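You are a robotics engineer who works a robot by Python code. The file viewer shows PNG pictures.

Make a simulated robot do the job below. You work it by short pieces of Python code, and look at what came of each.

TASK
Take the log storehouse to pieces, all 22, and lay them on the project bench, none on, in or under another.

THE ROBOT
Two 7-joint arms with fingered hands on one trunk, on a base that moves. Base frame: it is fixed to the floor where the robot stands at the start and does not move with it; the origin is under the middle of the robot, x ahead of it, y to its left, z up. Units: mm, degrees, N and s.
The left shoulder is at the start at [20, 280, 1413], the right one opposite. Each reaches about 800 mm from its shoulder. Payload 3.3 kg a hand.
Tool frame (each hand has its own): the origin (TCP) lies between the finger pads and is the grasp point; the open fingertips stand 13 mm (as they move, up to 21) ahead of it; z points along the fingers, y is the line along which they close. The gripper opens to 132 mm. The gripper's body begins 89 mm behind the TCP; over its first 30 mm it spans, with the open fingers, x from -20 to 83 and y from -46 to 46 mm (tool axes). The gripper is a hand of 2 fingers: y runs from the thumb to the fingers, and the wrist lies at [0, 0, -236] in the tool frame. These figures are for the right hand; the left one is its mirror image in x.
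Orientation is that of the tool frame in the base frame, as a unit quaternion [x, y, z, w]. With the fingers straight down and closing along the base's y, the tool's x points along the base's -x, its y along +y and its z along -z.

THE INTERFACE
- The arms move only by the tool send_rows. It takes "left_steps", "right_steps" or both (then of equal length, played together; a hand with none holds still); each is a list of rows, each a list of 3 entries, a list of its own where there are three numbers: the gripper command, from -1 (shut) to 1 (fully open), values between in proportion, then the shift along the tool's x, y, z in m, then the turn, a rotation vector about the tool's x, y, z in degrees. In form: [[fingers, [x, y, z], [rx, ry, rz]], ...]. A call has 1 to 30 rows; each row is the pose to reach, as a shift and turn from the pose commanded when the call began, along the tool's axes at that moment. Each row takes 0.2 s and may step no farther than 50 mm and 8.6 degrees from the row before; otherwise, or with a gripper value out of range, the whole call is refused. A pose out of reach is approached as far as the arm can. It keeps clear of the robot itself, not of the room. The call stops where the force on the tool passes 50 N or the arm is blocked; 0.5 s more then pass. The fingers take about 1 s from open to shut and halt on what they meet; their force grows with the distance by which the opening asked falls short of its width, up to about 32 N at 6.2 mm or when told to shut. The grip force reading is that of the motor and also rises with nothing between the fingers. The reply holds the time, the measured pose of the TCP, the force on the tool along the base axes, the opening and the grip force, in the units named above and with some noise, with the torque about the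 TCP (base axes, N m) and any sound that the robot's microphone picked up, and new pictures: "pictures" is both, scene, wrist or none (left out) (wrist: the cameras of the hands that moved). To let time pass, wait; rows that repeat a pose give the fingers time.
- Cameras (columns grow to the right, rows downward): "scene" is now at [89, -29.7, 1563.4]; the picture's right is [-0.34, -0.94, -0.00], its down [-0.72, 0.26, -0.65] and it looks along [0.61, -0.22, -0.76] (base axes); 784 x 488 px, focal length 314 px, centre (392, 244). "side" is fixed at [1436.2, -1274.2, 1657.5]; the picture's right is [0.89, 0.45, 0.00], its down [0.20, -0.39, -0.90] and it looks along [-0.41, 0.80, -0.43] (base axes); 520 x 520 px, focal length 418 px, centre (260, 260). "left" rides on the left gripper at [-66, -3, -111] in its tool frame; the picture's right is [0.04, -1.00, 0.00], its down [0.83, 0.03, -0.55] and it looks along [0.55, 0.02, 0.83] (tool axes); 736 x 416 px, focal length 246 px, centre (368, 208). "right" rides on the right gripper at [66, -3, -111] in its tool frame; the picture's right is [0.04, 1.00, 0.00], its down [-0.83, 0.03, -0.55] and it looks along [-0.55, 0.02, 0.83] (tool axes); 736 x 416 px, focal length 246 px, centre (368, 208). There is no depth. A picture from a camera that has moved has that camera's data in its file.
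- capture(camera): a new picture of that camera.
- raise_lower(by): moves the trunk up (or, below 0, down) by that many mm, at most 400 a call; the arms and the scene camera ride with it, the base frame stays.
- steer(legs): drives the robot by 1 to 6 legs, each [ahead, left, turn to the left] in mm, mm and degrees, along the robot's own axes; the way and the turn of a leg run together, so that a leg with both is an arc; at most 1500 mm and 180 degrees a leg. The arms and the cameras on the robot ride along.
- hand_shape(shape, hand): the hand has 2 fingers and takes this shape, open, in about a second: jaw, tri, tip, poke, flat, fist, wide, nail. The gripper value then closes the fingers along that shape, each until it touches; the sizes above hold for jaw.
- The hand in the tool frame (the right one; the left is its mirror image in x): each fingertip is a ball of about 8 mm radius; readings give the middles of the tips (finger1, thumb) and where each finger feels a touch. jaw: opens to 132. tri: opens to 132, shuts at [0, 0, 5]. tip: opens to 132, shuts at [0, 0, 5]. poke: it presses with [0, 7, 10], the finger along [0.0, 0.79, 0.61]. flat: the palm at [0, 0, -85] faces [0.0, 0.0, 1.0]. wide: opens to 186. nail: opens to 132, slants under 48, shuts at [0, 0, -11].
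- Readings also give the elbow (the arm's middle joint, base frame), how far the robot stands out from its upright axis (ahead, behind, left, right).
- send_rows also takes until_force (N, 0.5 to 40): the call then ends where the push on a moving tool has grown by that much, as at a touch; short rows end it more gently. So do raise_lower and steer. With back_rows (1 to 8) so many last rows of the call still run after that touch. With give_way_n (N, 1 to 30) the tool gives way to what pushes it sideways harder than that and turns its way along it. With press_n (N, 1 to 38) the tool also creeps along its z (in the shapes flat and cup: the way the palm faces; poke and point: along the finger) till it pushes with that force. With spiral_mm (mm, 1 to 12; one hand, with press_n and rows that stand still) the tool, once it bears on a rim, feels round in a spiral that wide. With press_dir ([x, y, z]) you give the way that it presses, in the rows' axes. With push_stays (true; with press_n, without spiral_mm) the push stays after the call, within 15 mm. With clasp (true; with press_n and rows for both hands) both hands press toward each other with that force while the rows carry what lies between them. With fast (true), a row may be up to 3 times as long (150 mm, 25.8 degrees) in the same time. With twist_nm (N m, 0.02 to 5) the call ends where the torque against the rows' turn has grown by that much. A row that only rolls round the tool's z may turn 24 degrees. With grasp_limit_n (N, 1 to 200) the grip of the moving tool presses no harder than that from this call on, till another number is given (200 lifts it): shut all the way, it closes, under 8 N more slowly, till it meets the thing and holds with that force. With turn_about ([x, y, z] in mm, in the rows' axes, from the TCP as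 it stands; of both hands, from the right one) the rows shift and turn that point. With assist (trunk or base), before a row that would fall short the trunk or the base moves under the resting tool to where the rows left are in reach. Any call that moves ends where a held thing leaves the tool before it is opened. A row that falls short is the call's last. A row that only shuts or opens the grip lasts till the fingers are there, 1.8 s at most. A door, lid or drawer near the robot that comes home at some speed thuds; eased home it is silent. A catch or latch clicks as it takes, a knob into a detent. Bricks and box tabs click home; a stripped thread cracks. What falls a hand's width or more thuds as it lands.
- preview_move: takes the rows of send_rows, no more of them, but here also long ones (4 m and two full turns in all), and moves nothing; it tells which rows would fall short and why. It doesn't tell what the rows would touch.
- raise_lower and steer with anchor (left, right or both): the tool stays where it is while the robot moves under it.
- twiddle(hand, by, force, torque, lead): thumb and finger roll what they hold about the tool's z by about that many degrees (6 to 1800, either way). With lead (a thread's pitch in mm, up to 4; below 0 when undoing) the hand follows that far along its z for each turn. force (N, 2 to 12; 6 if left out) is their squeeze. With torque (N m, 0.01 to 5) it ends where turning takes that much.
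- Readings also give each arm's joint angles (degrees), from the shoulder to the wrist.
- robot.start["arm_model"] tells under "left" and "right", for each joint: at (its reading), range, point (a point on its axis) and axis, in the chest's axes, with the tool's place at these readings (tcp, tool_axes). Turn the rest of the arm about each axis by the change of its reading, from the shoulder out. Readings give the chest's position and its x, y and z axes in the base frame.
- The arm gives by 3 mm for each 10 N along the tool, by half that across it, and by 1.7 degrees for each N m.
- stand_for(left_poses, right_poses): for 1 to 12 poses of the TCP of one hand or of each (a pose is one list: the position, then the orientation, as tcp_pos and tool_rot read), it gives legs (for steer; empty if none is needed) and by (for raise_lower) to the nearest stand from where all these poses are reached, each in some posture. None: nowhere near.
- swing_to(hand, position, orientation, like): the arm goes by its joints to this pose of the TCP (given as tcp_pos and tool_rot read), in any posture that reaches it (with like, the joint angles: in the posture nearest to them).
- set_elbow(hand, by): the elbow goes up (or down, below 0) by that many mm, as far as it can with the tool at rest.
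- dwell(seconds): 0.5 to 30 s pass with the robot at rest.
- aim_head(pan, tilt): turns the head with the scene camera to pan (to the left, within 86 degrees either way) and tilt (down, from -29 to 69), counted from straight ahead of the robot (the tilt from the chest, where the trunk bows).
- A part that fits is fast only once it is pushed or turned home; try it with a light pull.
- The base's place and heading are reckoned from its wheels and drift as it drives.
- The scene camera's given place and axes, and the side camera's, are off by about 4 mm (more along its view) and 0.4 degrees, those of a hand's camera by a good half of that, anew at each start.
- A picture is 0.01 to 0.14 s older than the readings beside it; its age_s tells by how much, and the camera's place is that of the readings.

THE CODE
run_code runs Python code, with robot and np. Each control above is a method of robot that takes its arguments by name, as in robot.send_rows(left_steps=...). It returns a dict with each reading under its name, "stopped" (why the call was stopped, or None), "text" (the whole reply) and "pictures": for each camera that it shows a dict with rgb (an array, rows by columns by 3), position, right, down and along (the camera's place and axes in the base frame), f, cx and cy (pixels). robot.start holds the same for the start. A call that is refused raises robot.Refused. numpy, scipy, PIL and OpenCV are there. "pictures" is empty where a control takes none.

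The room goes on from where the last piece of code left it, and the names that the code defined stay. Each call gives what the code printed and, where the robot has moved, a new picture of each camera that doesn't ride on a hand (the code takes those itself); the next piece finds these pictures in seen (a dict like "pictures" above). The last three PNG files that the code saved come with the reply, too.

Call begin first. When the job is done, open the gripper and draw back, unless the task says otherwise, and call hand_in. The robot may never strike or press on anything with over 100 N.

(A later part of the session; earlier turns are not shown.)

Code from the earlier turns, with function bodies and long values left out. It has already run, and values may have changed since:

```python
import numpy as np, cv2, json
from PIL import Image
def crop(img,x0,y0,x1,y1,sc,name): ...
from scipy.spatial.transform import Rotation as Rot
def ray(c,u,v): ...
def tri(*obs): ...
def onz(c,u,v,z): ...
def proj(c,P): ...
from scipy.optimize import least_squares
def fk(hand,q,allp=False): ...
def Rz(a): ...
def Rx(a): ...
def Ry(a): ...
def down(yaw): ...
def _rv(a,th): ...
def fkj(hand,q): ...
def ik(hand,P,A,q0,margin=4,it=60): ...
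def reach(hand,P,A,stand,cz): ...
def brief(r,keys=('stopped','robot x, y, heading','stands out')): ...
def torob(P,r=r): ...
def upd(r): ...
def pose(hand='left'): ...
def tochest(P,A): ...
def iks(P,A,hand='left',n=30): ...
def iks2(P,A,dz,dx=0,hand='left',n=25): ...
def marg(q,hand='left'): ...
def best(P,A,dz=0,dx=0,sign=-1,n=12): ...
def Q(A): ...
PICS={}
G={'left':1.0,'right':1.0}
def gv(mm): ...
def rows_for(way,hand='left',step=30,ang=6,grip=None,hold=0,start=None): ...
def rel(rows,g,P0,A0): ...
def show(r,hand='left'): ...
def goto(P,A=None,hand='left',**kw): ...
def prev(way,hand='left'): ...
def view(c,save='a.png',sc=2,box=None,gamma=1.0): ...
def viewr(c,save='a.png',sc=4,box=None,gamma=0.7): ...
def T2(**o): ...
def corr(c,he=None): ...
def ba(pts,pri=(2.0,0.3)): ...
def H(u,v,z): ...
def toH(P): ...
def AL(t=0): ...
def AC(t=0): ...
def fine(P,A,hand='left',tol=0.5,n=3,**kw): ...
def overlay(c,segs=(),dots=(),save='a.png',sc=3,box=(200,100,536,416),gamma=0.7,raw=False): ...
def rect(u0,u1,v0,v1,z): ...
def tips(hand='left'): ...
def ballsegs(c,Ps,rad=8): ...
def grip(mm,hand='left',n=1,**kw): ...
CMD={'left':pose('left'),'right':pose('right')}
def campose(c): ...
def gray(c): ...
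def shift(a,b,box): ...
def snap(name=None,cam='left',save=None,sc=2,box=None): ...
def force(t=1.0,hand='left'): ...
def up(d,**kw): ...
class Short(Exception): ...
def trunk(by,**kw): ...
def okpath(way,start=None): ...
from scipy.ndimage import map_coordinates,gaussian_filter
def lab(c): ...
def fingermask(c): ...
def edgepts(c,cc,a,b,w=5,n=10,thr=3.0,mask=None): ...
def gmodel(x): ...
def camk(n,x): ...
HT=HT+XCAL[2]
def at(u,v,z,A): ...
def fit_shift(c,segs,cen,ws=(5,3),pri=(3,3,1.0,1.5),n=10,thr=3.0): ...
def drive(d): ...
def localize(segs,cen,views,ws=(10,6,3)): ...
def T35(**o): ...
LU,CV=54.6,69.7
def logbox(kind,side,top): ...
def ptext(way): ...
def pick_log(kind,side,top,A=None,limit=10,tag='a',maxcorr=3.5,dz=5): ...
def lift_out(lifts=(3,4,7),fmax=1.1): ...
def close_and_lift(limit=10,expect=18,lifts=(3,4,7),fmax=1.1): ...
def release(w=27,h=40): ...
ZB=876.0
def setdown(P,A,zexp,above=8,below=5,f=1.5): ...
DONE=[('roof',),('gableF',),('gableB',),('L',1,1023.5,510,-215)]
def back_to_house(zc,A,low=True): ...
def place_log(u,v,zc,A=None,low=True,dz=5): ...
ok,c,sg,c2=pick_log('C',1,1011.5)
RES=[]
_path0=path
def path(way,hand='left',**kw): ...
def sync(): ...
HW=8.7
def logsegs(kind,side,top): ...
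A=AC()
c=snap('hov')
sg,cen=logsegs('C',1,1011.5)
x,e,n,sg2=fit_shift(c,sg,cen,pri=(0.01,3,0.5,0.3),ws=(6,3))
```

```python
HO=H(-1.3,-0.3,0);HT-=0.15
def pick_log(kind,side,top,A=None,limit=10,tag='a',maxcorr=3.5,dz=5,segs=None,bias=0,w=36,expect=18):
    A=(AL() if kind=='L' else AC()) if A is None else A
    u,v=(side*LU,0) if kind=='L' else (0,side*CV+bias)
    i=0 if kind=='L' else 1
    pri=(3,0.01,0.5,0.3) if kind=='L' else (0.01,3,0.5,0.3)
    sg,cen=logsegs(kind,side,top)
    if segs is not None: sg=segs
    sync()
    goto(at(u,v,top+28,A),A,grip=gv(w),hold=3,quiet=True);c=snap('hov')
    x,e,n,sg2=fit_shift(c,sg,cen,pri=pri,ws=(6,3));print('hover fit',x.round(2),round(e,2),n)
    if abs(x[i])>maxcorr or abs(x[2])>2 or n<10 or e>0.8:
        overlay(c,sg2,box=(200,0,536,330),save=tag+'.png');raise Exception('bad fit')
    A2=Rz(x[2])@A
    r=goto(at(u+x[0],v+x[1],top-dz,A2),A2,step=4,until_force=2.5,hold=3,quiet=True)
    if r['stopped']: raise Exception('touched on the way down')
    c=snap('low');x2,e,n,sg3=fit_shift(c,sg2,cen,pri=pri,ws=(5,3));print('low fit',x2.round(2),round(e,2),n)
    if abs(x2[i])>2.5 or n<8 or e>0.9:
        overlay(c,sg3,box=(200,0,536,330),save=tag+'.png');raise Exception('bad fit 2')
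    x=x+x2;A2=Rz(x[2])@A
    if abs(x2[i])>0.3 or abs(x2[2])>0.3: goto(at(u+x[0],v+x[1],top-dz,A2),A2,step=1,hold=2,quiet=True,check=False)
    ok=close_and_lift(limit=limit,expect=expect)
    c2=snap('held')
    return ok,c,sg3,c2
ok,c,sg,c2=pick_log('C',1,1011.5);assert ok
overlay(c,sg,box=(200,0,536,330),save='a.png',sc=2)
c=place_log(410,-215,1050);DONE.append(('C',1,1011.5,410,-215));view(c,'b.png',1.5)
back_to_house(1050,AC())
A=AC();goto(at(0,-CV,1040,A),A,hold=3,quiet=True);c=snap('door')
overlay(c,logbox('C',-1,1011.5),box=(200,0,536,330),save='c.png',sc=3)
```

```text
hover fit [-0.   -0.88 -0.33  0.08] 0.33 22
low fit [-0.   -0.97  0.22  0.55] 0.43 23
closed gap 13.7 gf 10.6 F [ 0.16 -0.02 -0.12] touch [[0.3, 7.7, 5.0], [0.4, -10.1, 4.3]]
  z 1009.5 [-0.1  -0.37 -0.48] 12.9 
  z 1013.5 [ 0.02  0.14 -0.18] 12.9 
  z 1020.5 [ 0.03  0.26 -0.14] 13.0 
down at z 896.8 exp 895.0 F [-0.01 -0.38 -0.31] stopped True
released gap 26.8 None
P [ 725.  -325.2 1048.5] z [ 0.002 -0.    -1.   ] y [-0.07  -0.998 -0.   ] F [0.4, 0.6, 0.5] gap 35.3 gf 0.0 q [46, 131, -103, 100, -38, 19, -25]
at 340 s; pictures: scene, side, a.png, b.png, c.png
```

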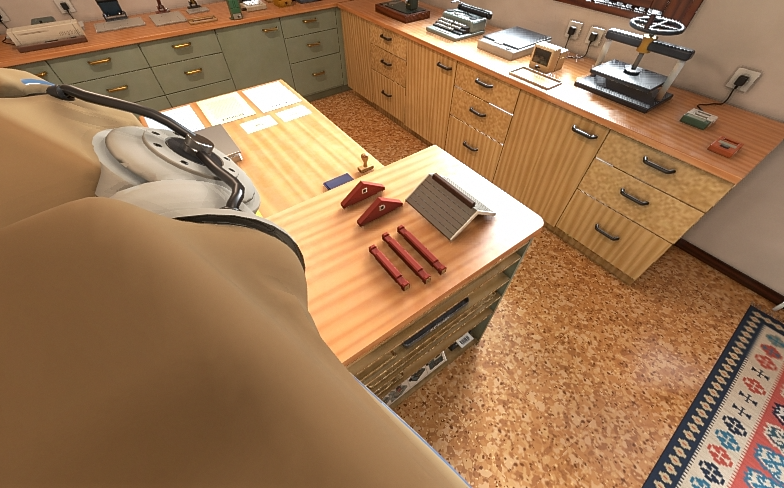

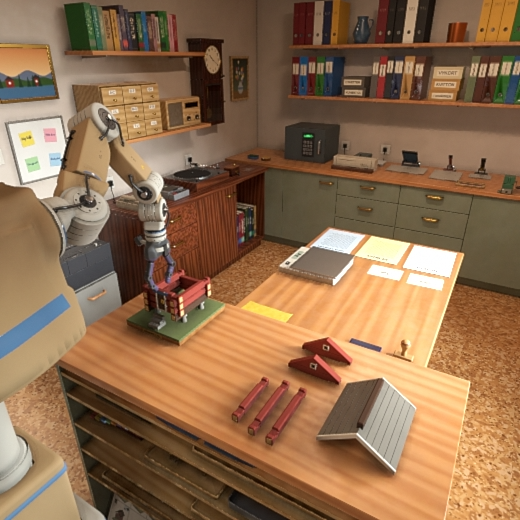

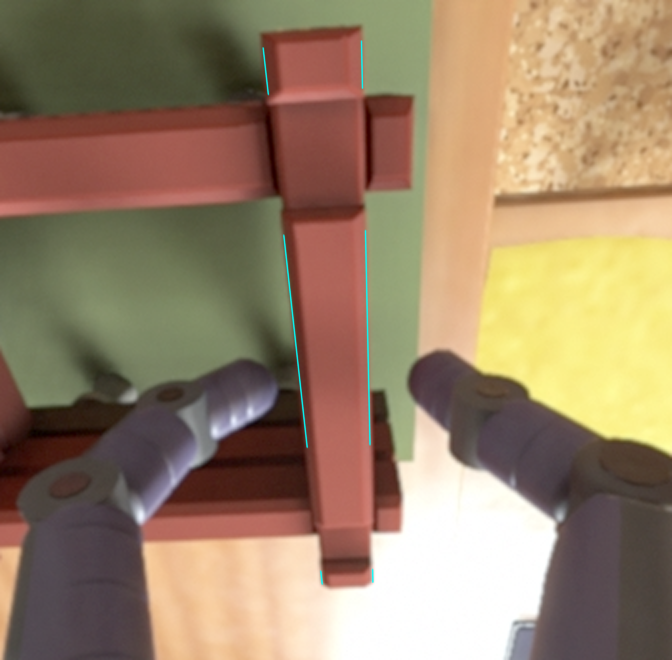

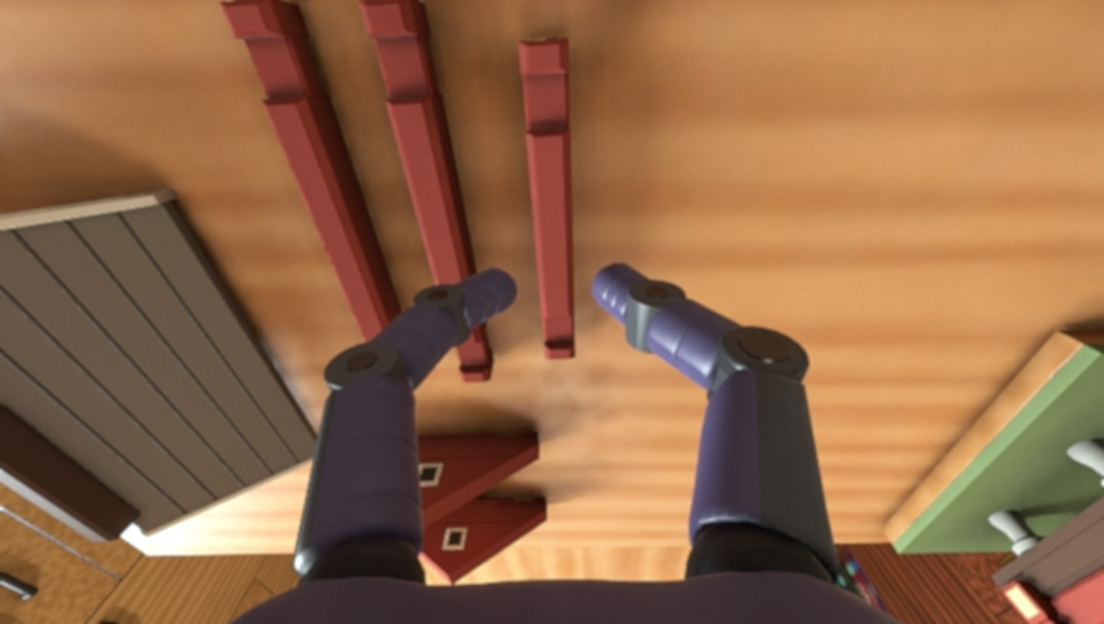

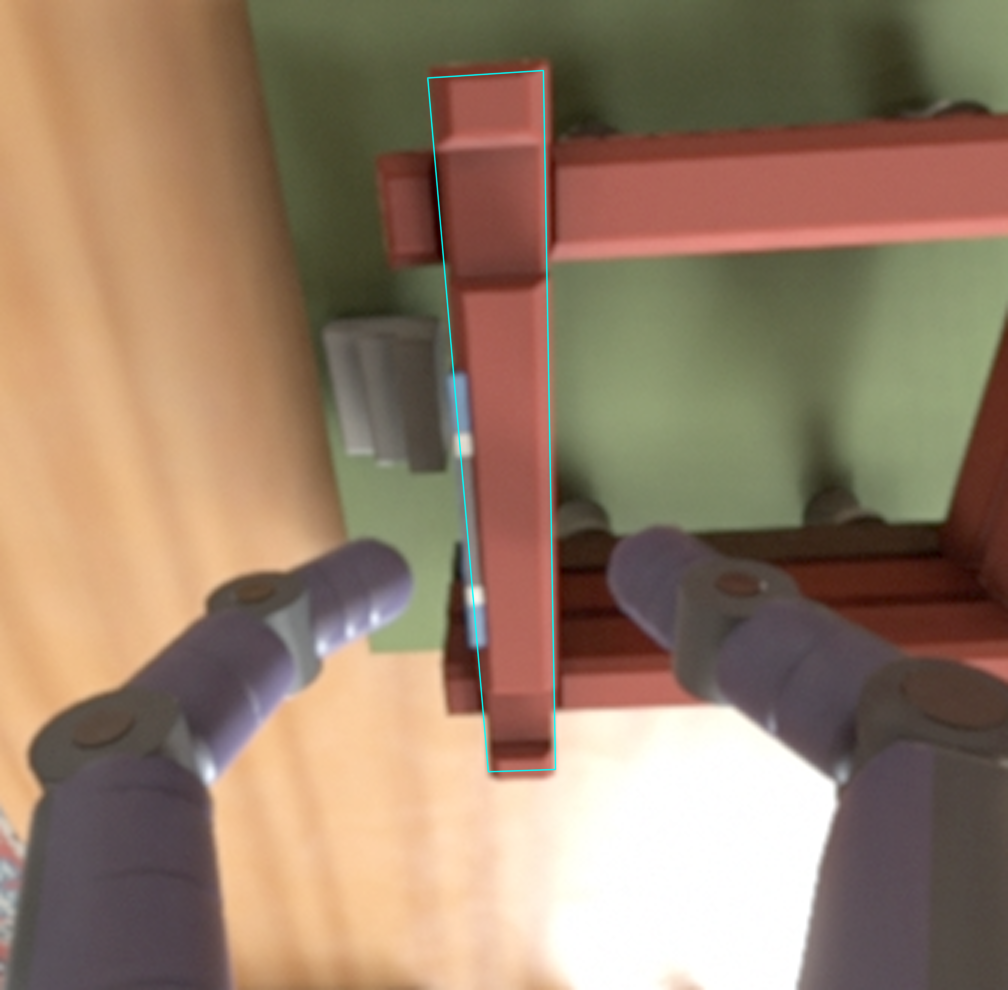

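```python
def doorsegs(top):
    z=top-2.5
    sg=[(H(a,-CV+e*HW,z),H(b,-CV+e*HW,z)) for e in(-1,1) for a,b in((-74,-67),(67,74))]
    return sg+[(H(-42,-CV+HW,z),H(15,-CV+HW,z)),(H(-43,-CV-HW,z),H(-33,-CV-HW,z))]
def tile(ims,name):
    h=min(i.shape[0] for i in ims);Image.fromarray(np.hstack([i[:h] for i in ims])).save(name)
def do_log(kind,side,top,u,v,zc,tag,A=None,low=True,**kw):
    if kind=='C' and side==-1: kw['segs']=doorsegs(top)
    ok,c,sg,c2=pick_log(kind,side,top,tag=tag,**kw)
    overlay(c,sg,box=(200,0,536,330),save='_t.png',sc=1.8);t=np.array(Image.open('_t.png'))
    if not ok:
        view(c2,tag+'.png',2,None,0.7);raise Exception('pick not ok')
    c3=place_log(u,v,zc,A=A,low=low);DONE.append((kind,side,top,u,v))
    tile([t,cv2.resize(c3['rgb'],(1051,594),interpolation=cv2.INTER_CUBIC)],tag+'.png');print('DONE',len(DONE))
do_log('C',-1,1011.5,360,-215,1045,'a')
back_to_house(1040,AL())
do_log('L',1,999.5,310,-215,1040,'b')
```

```text
sync [ 0.7  0.1 -0. ] [ 0.13 -0.13 -0.08] 14
hover fit [-0.    0.35 -0.38  0.05] 0.28 17
low fit [-0.   -0.55 -0.94 -2.03] 0.83 20
closed gap 14.5 gf 9.8 F [-0.15 -0.21  0.17] touch [[0.1, 8.3, 5.2], [-0.1, -10.3, 3.7]]
  z 1009.5 [ 0.09 -0.27 -0.14] 13.2 
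  z 1013.5 [0.23 0.03 0.01] 13.2 
  z 1020.5 [ 0.27  0.21 -0.4 ] 13.2 
down at z 895.4 exp 895.0 F [ 0.2  -0.25  0.28] stopped True
released gap 27.3 None
DONE 7
P [ 723.1 -326.4 1039.9] z [ 0.  0. -1.] y [ 0.998 -0.068  0.   ] F [-0.3, 0.5, -1.4] gap 35.6 gf 0.1 q [46, 130, -104, 100, -37, 19, 66] 
sync [-0.1  0.1 -0.8] [0.09 0.02 0.24] 13
hover fit [ 0.99 -0.   -0.09  0.25] 0.68 18
low fit [-1.04 -0.    0.41  0.32] 0.55 23
closed gap 15.4 gf 10.1 F [-0.39  0.17  0.09] touch [[-0.1, 8.0, 5.3], [0.0, -10.3, 4.3]]
  z 997.5 [-0.07  0.03 -0.13] 14.5 
  z 1001.5 [-0.42 -0.16 -0.62] 14.5 
  z 1008.5 [ 0.34 -0.14 -0.45] 13.0 
down at z 897.9 exp 895.0 F [-0.05  0.19 -0.55] stopped True
released gap 27.8 None
DONE 8
at 394 s; pictures: scene, side, a.png, _t.png, b.png
```

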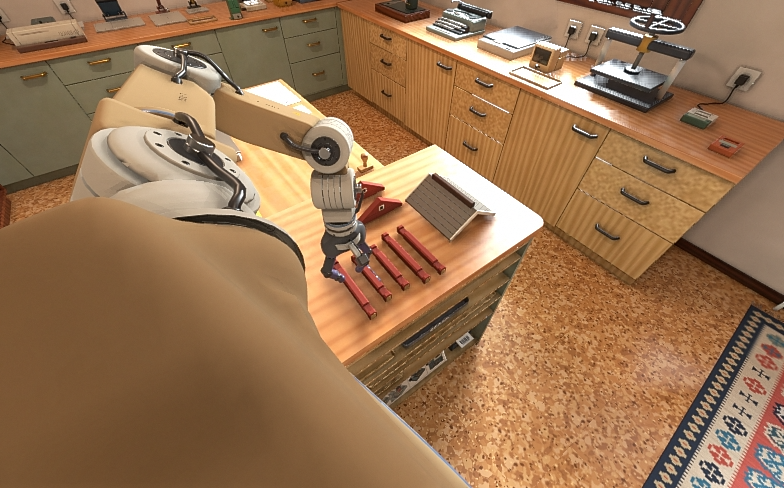

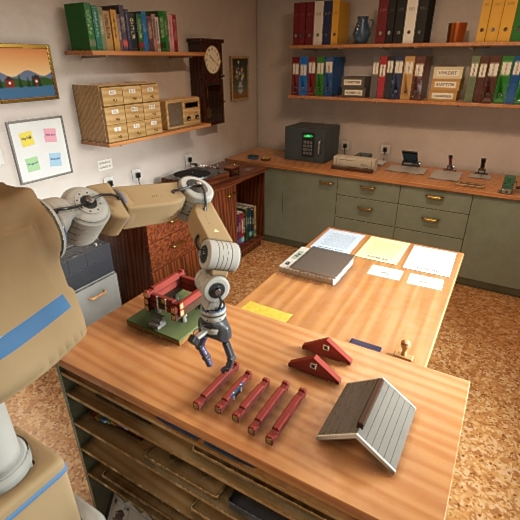

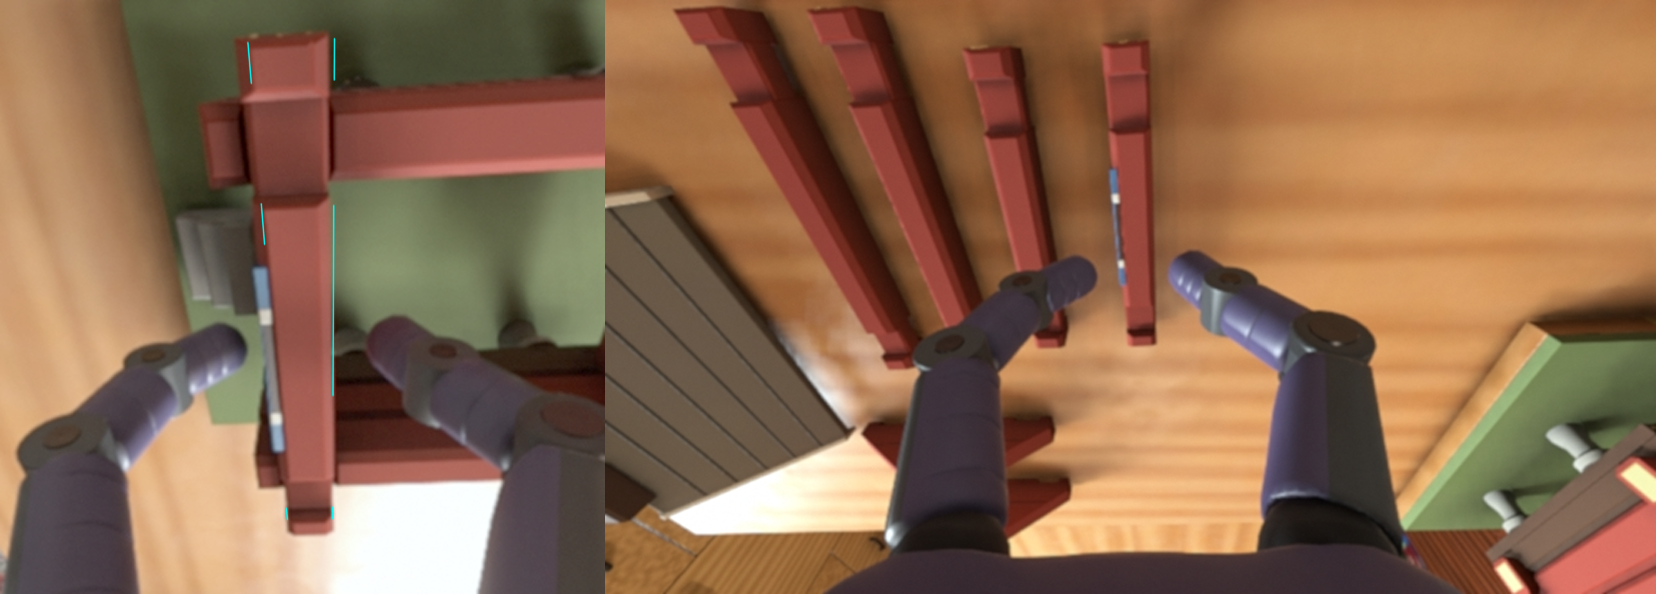

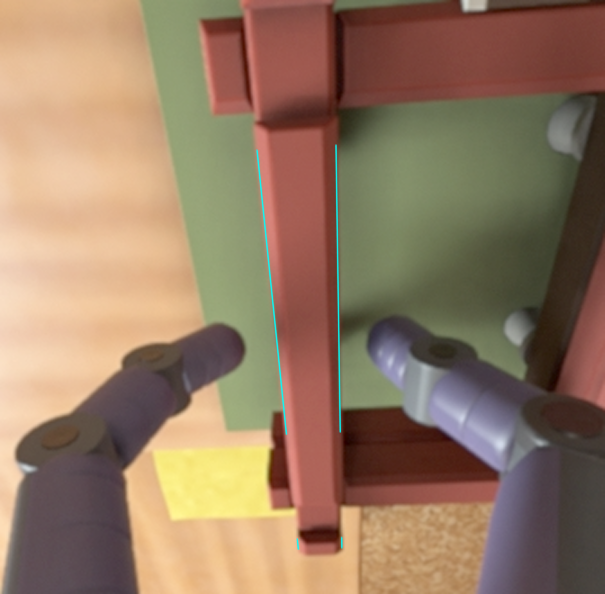

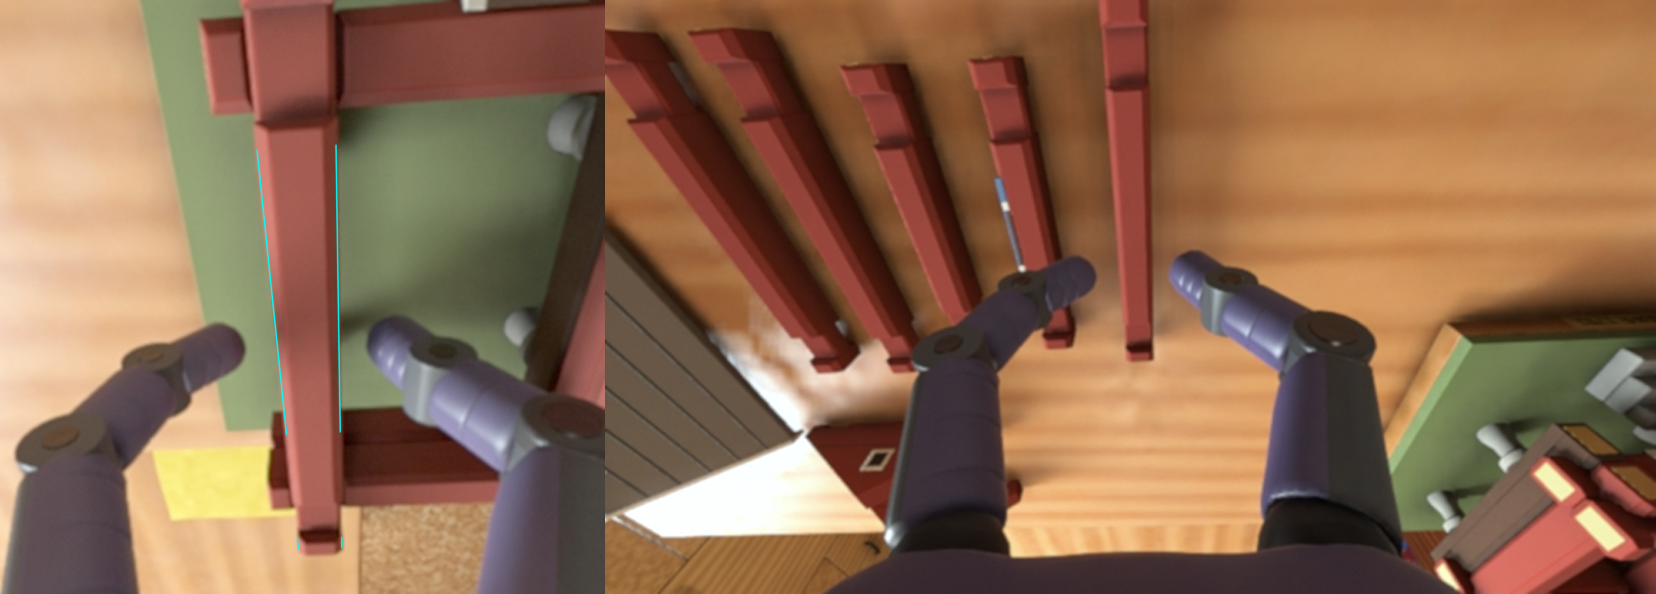

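```python
def lab(c):
    if 'lab2' not in c:
        im=gaussian_filter(c['rgb'].astype(float),(0.7,0.7,0))
        f=(im[...,1]+4)/(im[...,0]+im[...,1]+8)*400
        c['lab2']=np.stack([f,0.12*im.mean(2),0*f],-1)
    return c['lab2']
for nm,sg in(('low',logsegs('L',1,999.5)),('hov',logsegs('L',1,999.5))):
    x,e,n,_=fit_shift(PICS[nm],sg[0],sg[1],pri=(3,0.01,0.5,0.3),ws=(6,3));print(nm,x.round(2),round(e,2),n)
def setdown(P,A,zexp,above=8,below=5,f=1.8):
    goto([P[0],P[1],zexp+above],A,step=15,hold=1,quiet=True)
    r=goto([P[0],P[1],zexp-below],A,step=1.2,until_force=f,quiet=True);st=bool(r['stopped'])
    F=force(0.8);k=0
    while F[2]<0.1 and k<5:
        up(-0.5,hold=1,quiet=True,check=False);F=force(0.8);k+=1
    z=pose()[0][2];print('down at z',z,'exp',zexp,'F',F,'stopped',st,'extra',k)
    return F[2]>=0.1,z,F
def do_log(kind,side,top,u,v,zc,tag,A=None,low=True,**kw):
    if kind=='C' and side==-1: kw['segs']=doorsegs(top)
    ok,c,sg,c2=pick_log(kind,side,top,tag=tag,**kw)
    overlay(c,sg,box=(200,0,536,330),save='/tmp/_t.bmp',sc=1.8);t=np.array(Image.open('/tmp/_t.bmp'))
    if not ok:
        view(c2,tag+'.png',2,None,0.7);raise Exception('pick not ok')
    c3=place_log(u,v,zc,A=A,low=low);DONE.append((kind,side,top,u,v))
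    tile([t,cv2.resize(c3['rgb'],(1051,594),interpolation=cv2.INTER_CUBIC)],tag+'.png');print('DONE',len(DONE))
back_to_house(1040,AL())
do_log('L',-1,999.5,260,-215,1030,'a')
back_to_house(1030,AC())
do_log('C',1,987.5,352,-10,1025,'b')
```

```text
low [0.11 0.   0.17 0.12] 0.55 23
hov [ 1.29 -0.   -0.27  0.19] 0.5 18
P [ 723.7 -324.8 1039.8] z [ 0.003 -0.006 -1.   ] y [ 0.997 -0.075  0.003] F [-0.5, -0.7, 0.0] gap 35.8 gf 0.1 q [42, 130, -104, 100, -33, 21, 67] 
sync [-0.5 -0.8  0.6] [-0.13  0.08 -0.18] 13
hover fit [ 1.33  0.   -0.03  0.38] 1.4 17
Traceback (most recent call last):
  File "code58", line 27, in <module>
    do_log('L',-1,999.5,260,-215,1030,'a')
    ~~~~~~^^^^^^^^^^^^^^^^^^^^^^^^^^^^^^^^
  File "code58", line 20, in do_log
    ok,c,sg,c2=pick_log(kind,side,top,tag=tag,**kw)
               ~~~~~~~~^^^^^^^^^^^^^^^^^^^^^^^^^^^^
  File "code56", line 14, in pick_log
    overlay(c,sg2,box=(200,0,536,330),save=tag+'.png');raise Exception('bad fit')
                                                       ^^^^^^^^^^^^^^^^^^^^^^^^^^
Exception: bad fit
at 399 s; pictures: scene, side, a.png
```

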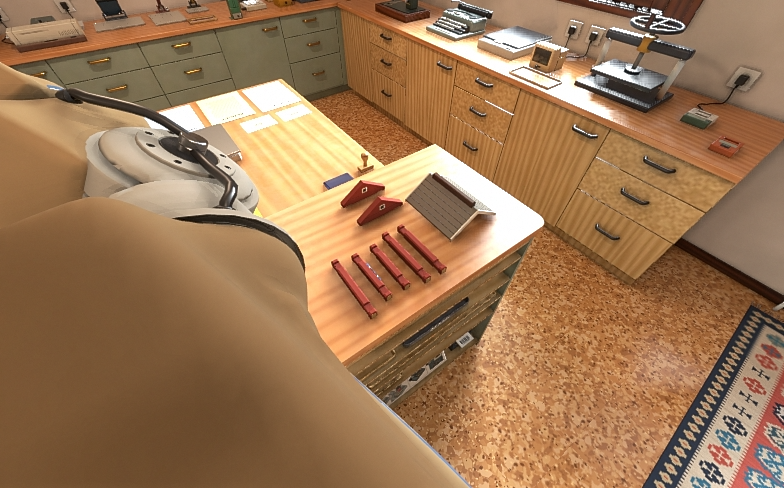

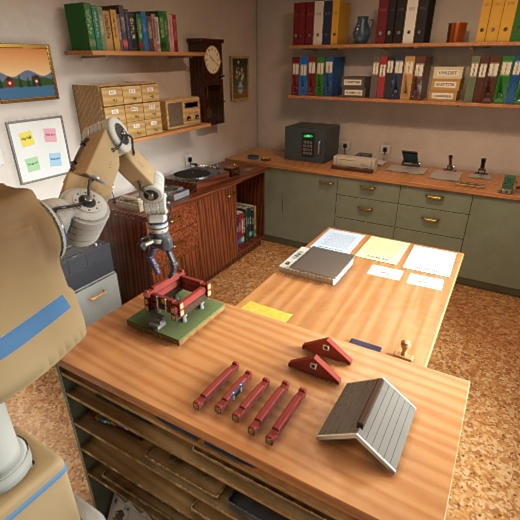

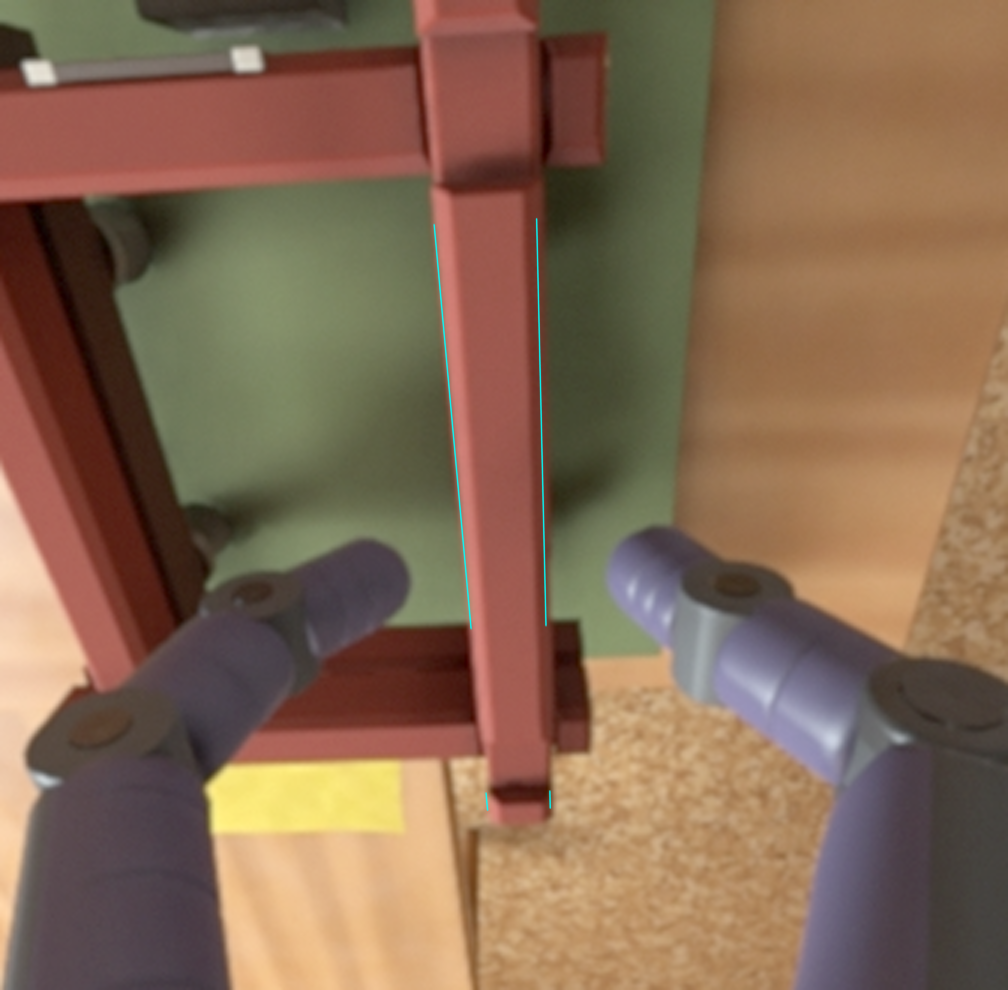

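```python
def fit_shift(c,segs,cen,ws=(5,3),pri=(3,3,1.0,1.5),n=10,thr=3.0,wid=True):
    cc=corr(c);mask=fingermask(c);x=np.zeros(5);RH=Rz(HT)
    sgs=[]
    for a,b in segs:
        d=(b-a)/np.linalg.norm(b-a);nn=np.array([-d[1],d[0],0]);nn*=np.sign(nn@(a-cen));sgs.append((a,b,nn*wid))
    def mv(P,nn,x): return cen+Rz(x[2])@(P+nn*x[4]-cen)+RH@[x[0],x[1],0]+[0,0,x[3]]
    for w in ws:
        obs=[]
        for a,b,m in sgs:
            e=edgepts(c,cc,mv(a,m,x),mv(b,m,x),w=w,n=max(3,int(n*np.linalg.norm(b-a)/90)),mask=mask,thr=thr)
            if e: obs.append((a,b,m,np.array([q[0] for q in e]),np.array([q[1] for q in e]),np.array([q[2] for q in e])))
        def res(x):
            return np.r_[np.concatenate([((proj(cc,mv(a,m,x)+t[:,None]*(mv(b,m,x)-mv(a,m,x)))-p)*nn).sum(1)/0.6 for a,b,m,t,p,nn in obs]),x/np.r_[pri,0.8]]
        f=least_squares(res,x,loss='soft_l1');x=f.x
    return x,np.median(np.abs(f.fun[:-5]))*0.6,len(f.fun)-5,[(mv(a,m,x),mv(b,m,x)) for a,b,m in sgs]
do_log('L',-1,999.5,260,-215,1030,'a')
back_to_house(1030,AC())
do_log('C',1,987.5,352,-10,1025,'b')
```

```text
hover fit [ 1.21 -0.   -0.12  0.01  1.05] 0.37 18
low fit [-0.7   0.   -0.74  0.01  1.22] 0.3 15
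closed gap 14.8 gf 10.3 F [ 0.14 -0.12  0.02] touch [[-0.5, 7.9, 5.3], [-0.5, -10.6, 4.0]]
  z 997.5 [-0.04 -0.17 -0.06] 14.3 
  z 1001.5 [ 0.   -0.08 -0.35] 14.3 
  z 1008.5 [-0.01  0.1  -0.16] 14.3 
down at z 896.3 exp 895.0 F [ 0.1  -0.4   1.46] stopped True extra 1
released gap 27.3 None
DONE 9
P [ 724.8 -326.3 1028. ] z [ 0.004  0.002 -1.   ] y [-0.072 -0.997 -0.002] F [-0.9, -0.5, -0.7] gap 35.5 gf 0.1 q [26, 126, -107, 101, -12, 21, -14] 
sync [ 0.   0.5 -1.2] [ 0.11 -0.12  0.14] 14
hover fit [ 0.   -1.82  0.26 -0.   -0.07] 0.46 24
low fit [ 0.    0.61 -0.18  0.    0.19] 0.34 23
closed gap 15.4 gf 9.3 F [ 0.08 -0.1   0.1 ] touch [[0.7, 9.2, 4.9], [0.2, -9.1, 4.3]]
  z 985.5 [-0.03 -0.27  0.24] 15.4 
  z 989.5 [ 0.02 -0.07 -0.13] 15.4 
  z 996.5 [-0.01  0.21 -0.65] 15.4 
down at z 894.7 exp 895.0 F [-0.17  0.01  0.17] stopped True extra 0
released gap 27.9 None
DONE 10
at 458 s; pictures: scene, side, a.png, b.png
```

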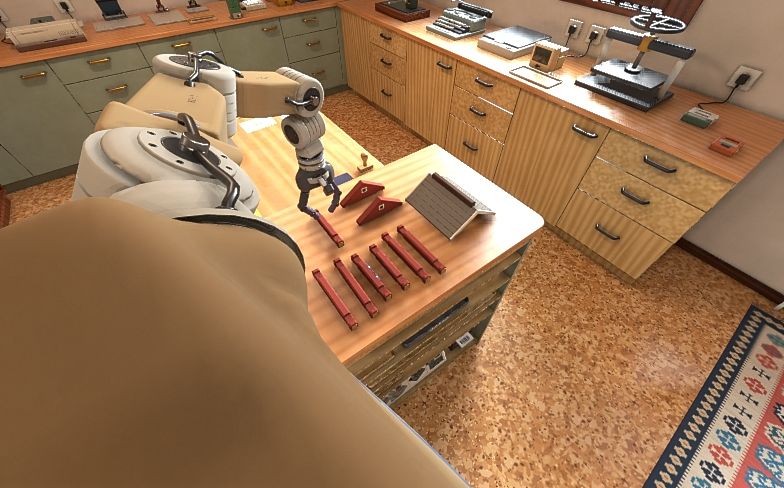

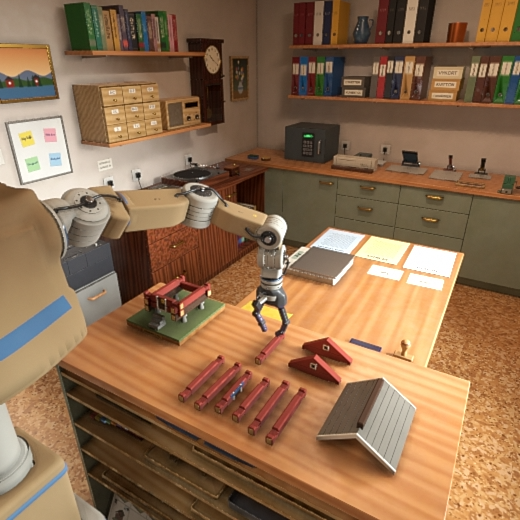

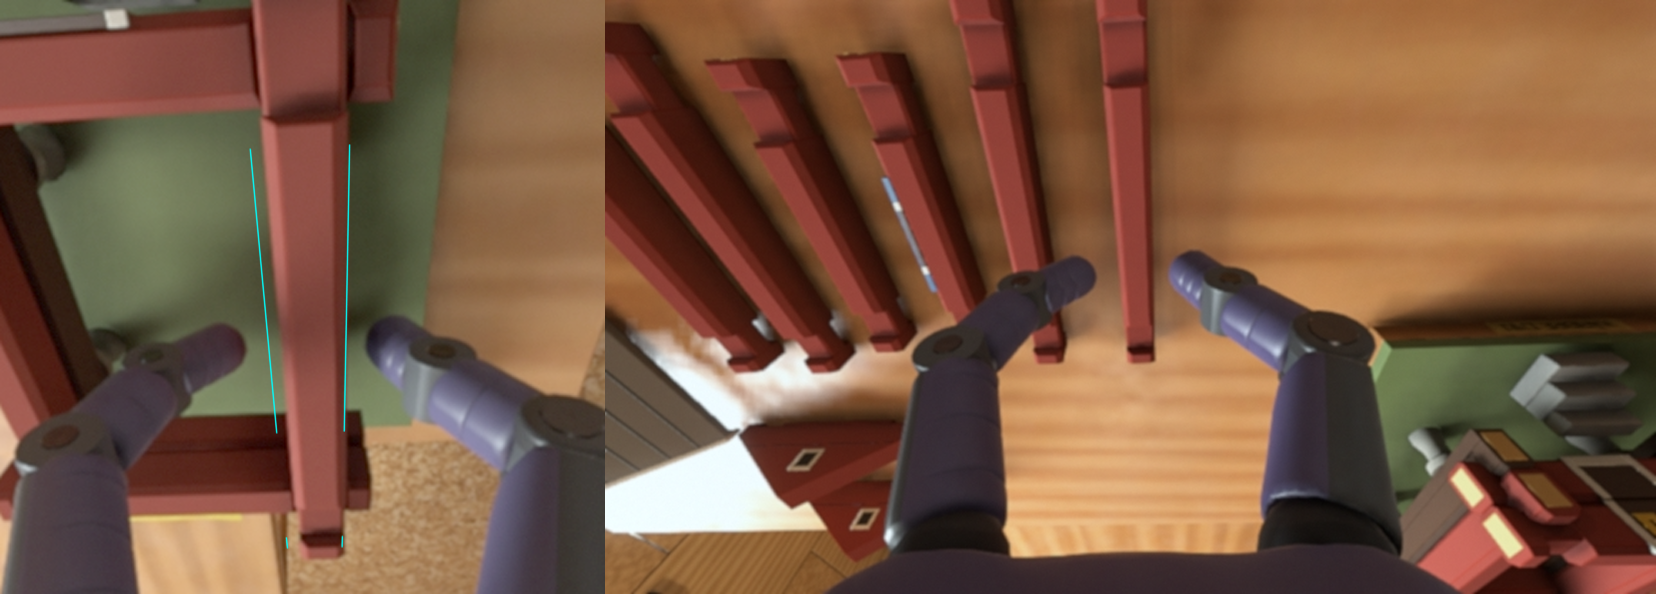

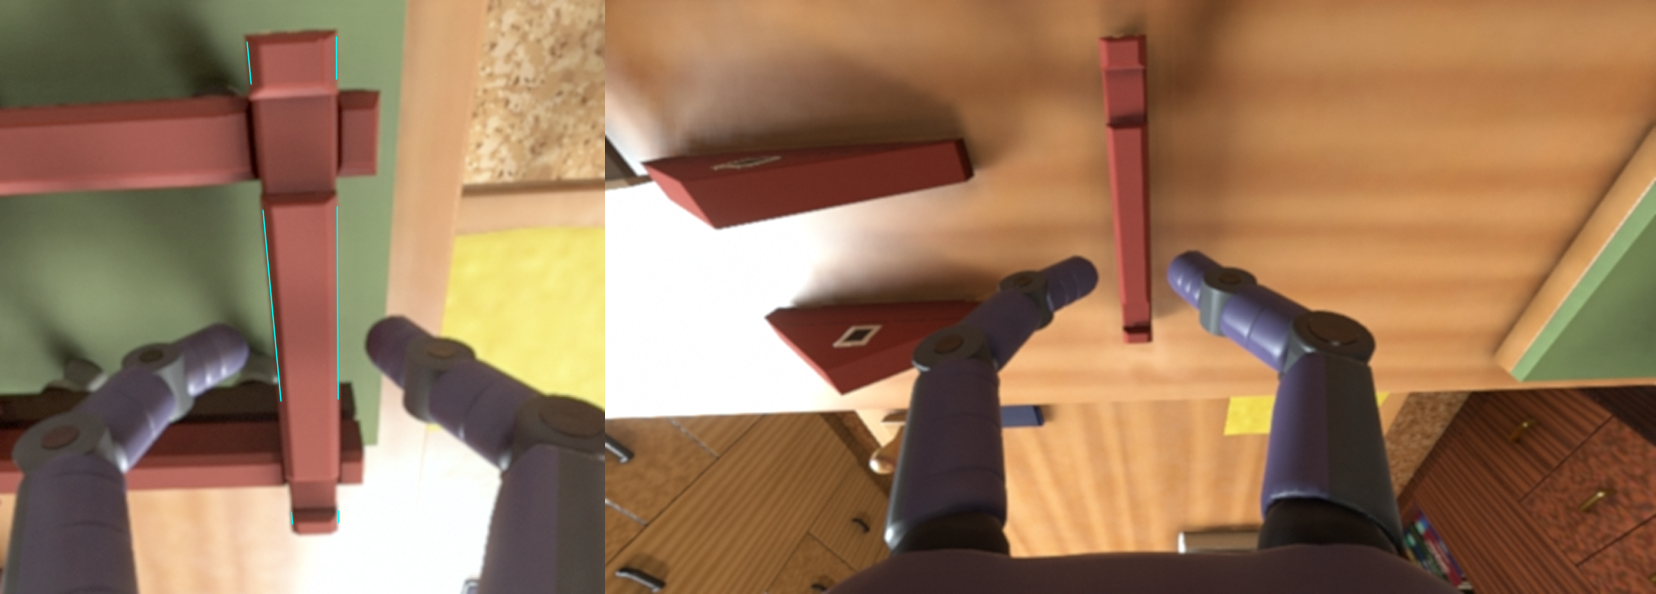

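```python
def pick_log(kind,side,top,A=None,limit=10,tag='a',maxcorr=3.5,dz=5,segs=None,bias=0,w=36,expect=18):
    A=(AL() if kind=='L' else AC()) if A is None else A
    u,v=(side*LU,0) if kind=='L' else (0,side*CV+bias)
    i=0 if kind=='L' else 1
    pri=(3,0.01,0.4,0.3) if kind=='L' else (0.01,3,0.4,0.3)
    sg,cen=logsegs(kind,side,top)
    if segs is not None: sg=segs
    sync()
    goto(at(u,v,top+28,A),A,grip=gv(w),hold=3,quiet=True);c=snap('hov')
    x,e,n,sg2=fit_shift(c,sg,cen,pri=pri,ws=(9,5,3));print('hover fit',x.round(2),round(e,2),n)
    if abs(x[i])>maxcorr or abs(x[2])>1.5 or n<12 or e>0.8:
        overlay(c,sg2,box=(200,0,536,330),save=tag+'.png');raise Exception('bad fit')
    A2=Rz(x[2])@A
    r=goto(at(u+x[0],v+x[1],top-dz,A2),A2,step=4,until_force=2.5,hold=3,quiet=True)
    if r['stopped']: raise Exception('touched on the way down')
    c=snap('low');x2,e,n,sg3=fit_shift(c,sg,cen,pri=pri,ws=(10,5,3));print('low fit',x2.round(2),round(e,2),n)
    if abs(x2[i]-x[i])>2.5 or n<12 or e>0.9:
        overlay(c,sg3,box=(200,0,536,330),save=tag+'.png');raise Exception('bad fit 2')
    A2=Rz((x[2]+x2[2])/2)@A
    if abs(x2[i]-x[i])>0.3: goto(at(u+x2[0],v+x2[1],top-dz,A2),A2,step=1,hold=2,quiet=True,check=False)
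    ok=close_and_lift(limit=limit,expect=expect)
    c2=snap('held')
    return ok,c,sg3,c2
back_to_house(1030,AC())
do_log('C',-1,987.5,302,-10,1025,'a')
back_to_house(1020,AL())
do_log('L',1,975.5,252,-10,1015,'b',low=False)
```

```text
P [ 726.5 -325.7 1031.2] z [-0.    -0.006 -1.   ] y [-0.068 -0.998  0.006] F [0.5, 0.5, -0.2] gap 37.6 gf 0.1 q [27, 126, -106, 100, -14, 22, -14] 
sync [ 0.3  0.5 -0.2] [-0.13  0.03 -0.12] 13
hover fit [ 0.    0.21 -0.32  0.    0.5 ] 0.75 19
low fit [-0.   -1.11 -0.01  0.01  0.54] 0.75 19
closed gap 15.7 gf 10.2 F [-0.14 -0.41  0.04] touch [[0.2, 8.7, 4.4], [-0.5, -10.7, 3.4]]
  z 985.5 [-0.26 -0.09  0.07] 15.7 
  z 989.5 [ 0.11 -0.22 -0.22] 15.7 
  z 996.5 [-0.25  0.37 -0.25] 15.7 
down at z 896.5 exp 895.0 F [ 0.04 -0.65  0.11] stopped True extra 0
released gap 27.8 None
DONE 11
P [ 725.5 -327.4 1023. ] z [ 0.001  0.001 -1.   ] y [ 0.998 -0.066  0.001] F [-0.7, 0.2, 0.0] gap 37.4 gf 0.2 q [35, 127, -107, 101, -22, 19, 72] 
sync [-0.1 -0.5  0.7] [ 0.04 -0.17 -0.01] 13
hover fit [ 0.31 -0.    0.17  0.    0.36] 0.26 18
low fit [ 0.89 -0.   -0.14  0.    0.32] 0.36 22
closed gap 16.0 gf 9.7 F [ 0.21 -0.03 -0.11] touch [[-0.9, 8.3, 5.3], [-0.1, -9.7, 3.7]]
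  z 973.5 [-0.15  0.33 -0.45] 16.0 
  z 977.5 [ 0.17 -0.33 -0.11] 16.0 
  z 984.5 [ 0.22  0.4  -0.41] 16.0 
down at z 895.0 exp 895.0 F [ 0.07 -0.15  0.29] stopped True extra 0
released gap 27.0 None
DONE 12
at 518 s; pictures: scene, side, a.png, b.png
```

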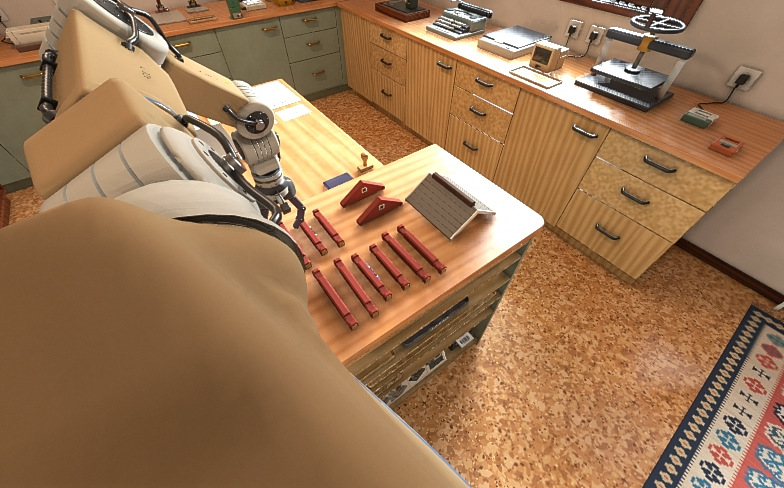

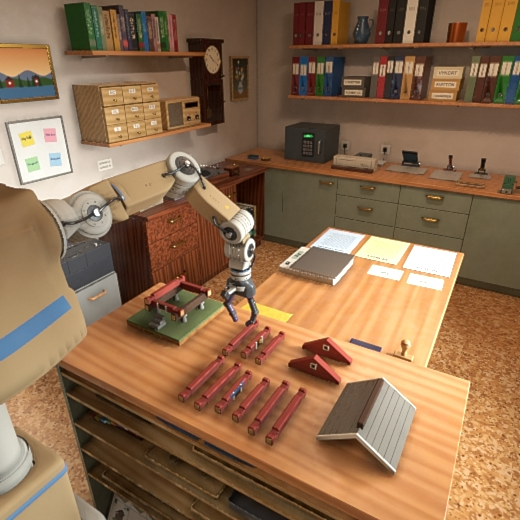

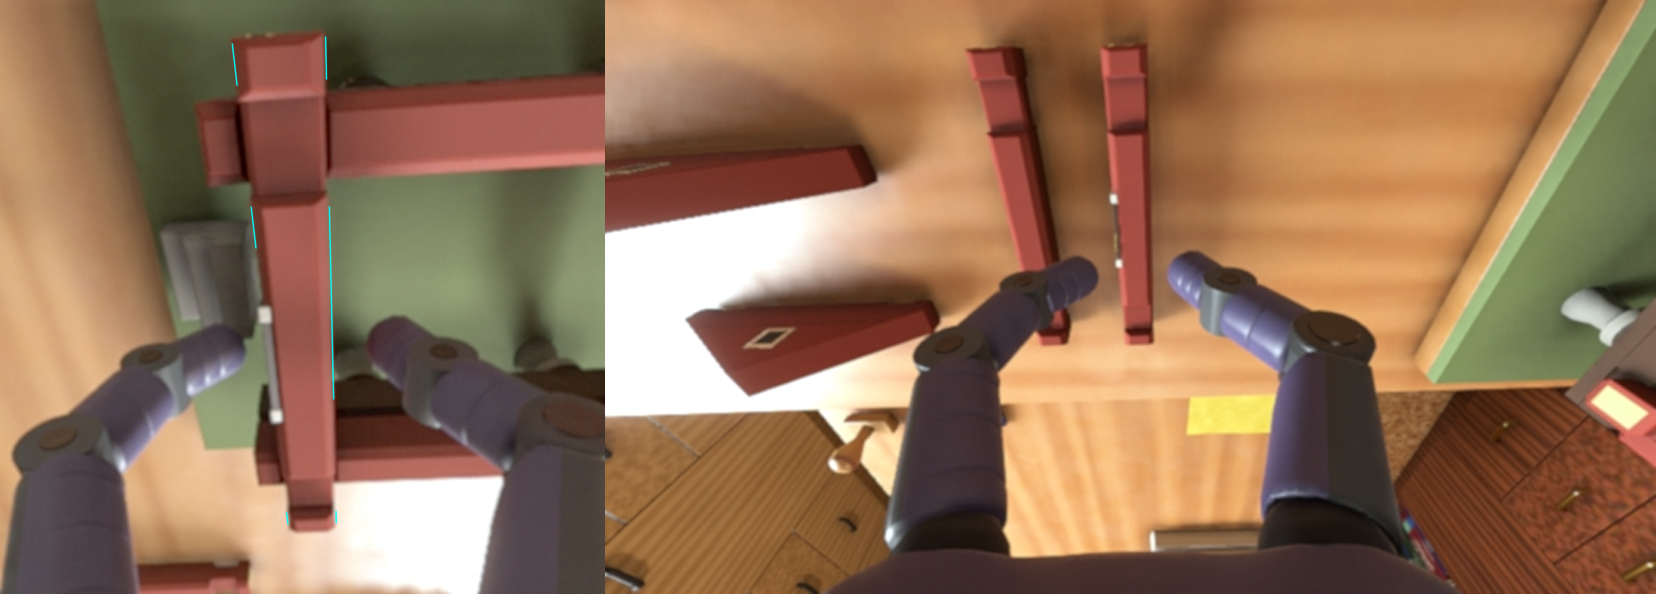

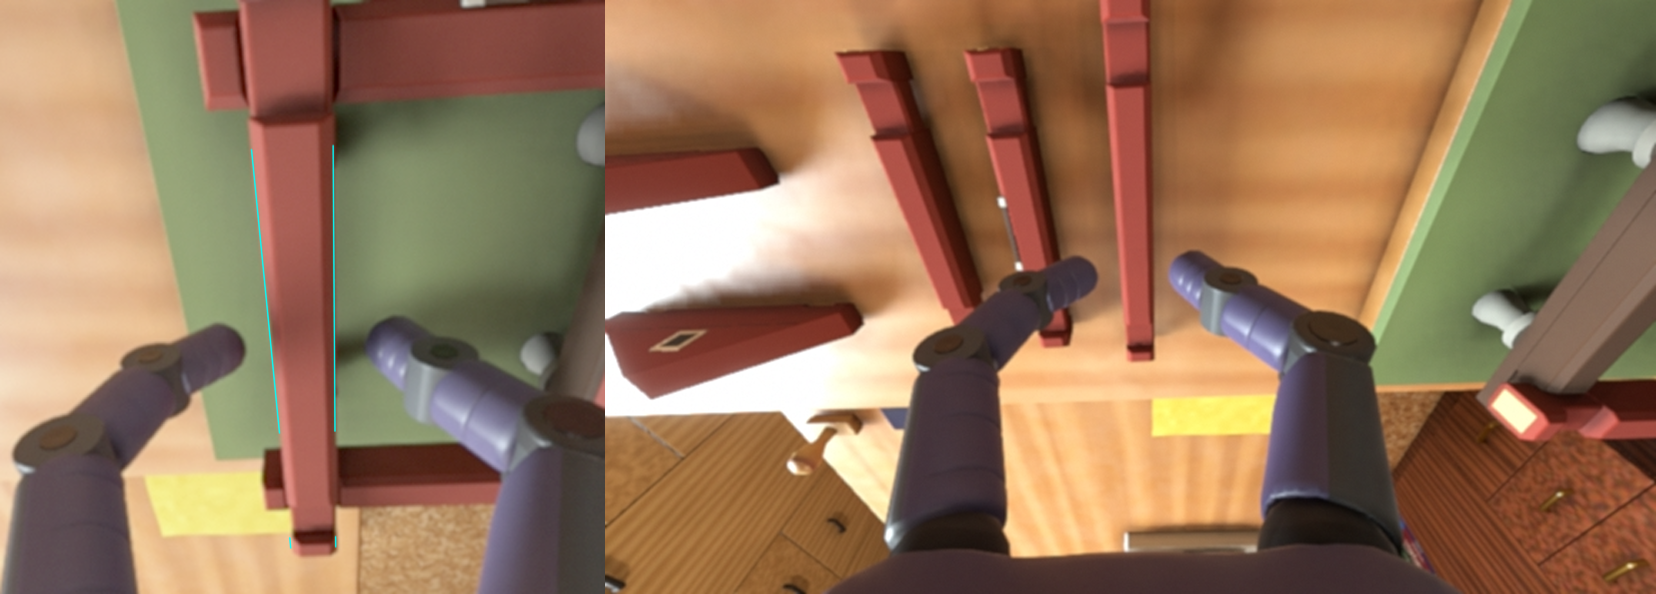

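```python
back_to_house(1015,AL(),low=False)
do_log('L',-1,975.5,202,-10,1005,'a',low=False)
back_to_house(1010,AL(),low=False)
mv_=[('m1',H(0,-70,1005),AL()),('m2',H(-60,-10,1005),AC()),('m3',H(0,-110,1000),AC()),('m4',H(-130,0,960),AC())]
for n,P,A in mv_[:3]:
    goto(P,A,hold=3,quiet=True,grip=1.0);snap(n)
view(PICS['m1'],'b.png',3,(180,0,560,330),0.7);view(PICS['m2'],'c.png',3,(150,0,580,330),0.7)
```

```text
P [ 725.8 -327.8 1018.3] z [-0.001 -0.001 -1.   ] y [ 0.998 -0.066 -0.001] F [-0.8, -0.5, -0.5] gap 36.6 gf 0.0 q [25, 124, -107, 100, -11, 20, 77] 
sync [-0.1  0.2  0.5] [-0.02  0.05  0.13] 13
hover fit [-1.16  0.   -0.11  0.01  0.78] 0.25 18
low fit [-0.79  0.   -0.38  0.01  0.55] 0.66 24
closed gap 15.7 gf 10.7 F [ 0.15  0.17 -0.02] touch [[-0.1, 8.7, 5.7], [-0.5, -8.4, 4.6]]
  z 973.5 [ 0.09 -0.01 -0.27] 14.7 
  z 977.5 [ 0.42  0.35 -0.6 ] 14.7 
  z 984.5 [ 0.14 -0.06 -0.62] 14.7 
down at z 897.9 exp 895.0 F [0.2  0.16 0.9 ] stopped True extra 1
released gap 27.4 None
DONE 13
P [ 724.7 -327.5 1013.1] z [ 0.  0. -1.] y [ 0.997 -0.078  0.   ] F [0.2, 0.4, 0.6] gap 35.1 gf 0.0 q [22, 123, -108, 100, -6, 20, 78]
at 554 s; pictures: scene, side, a.png, b.png, c.png
```

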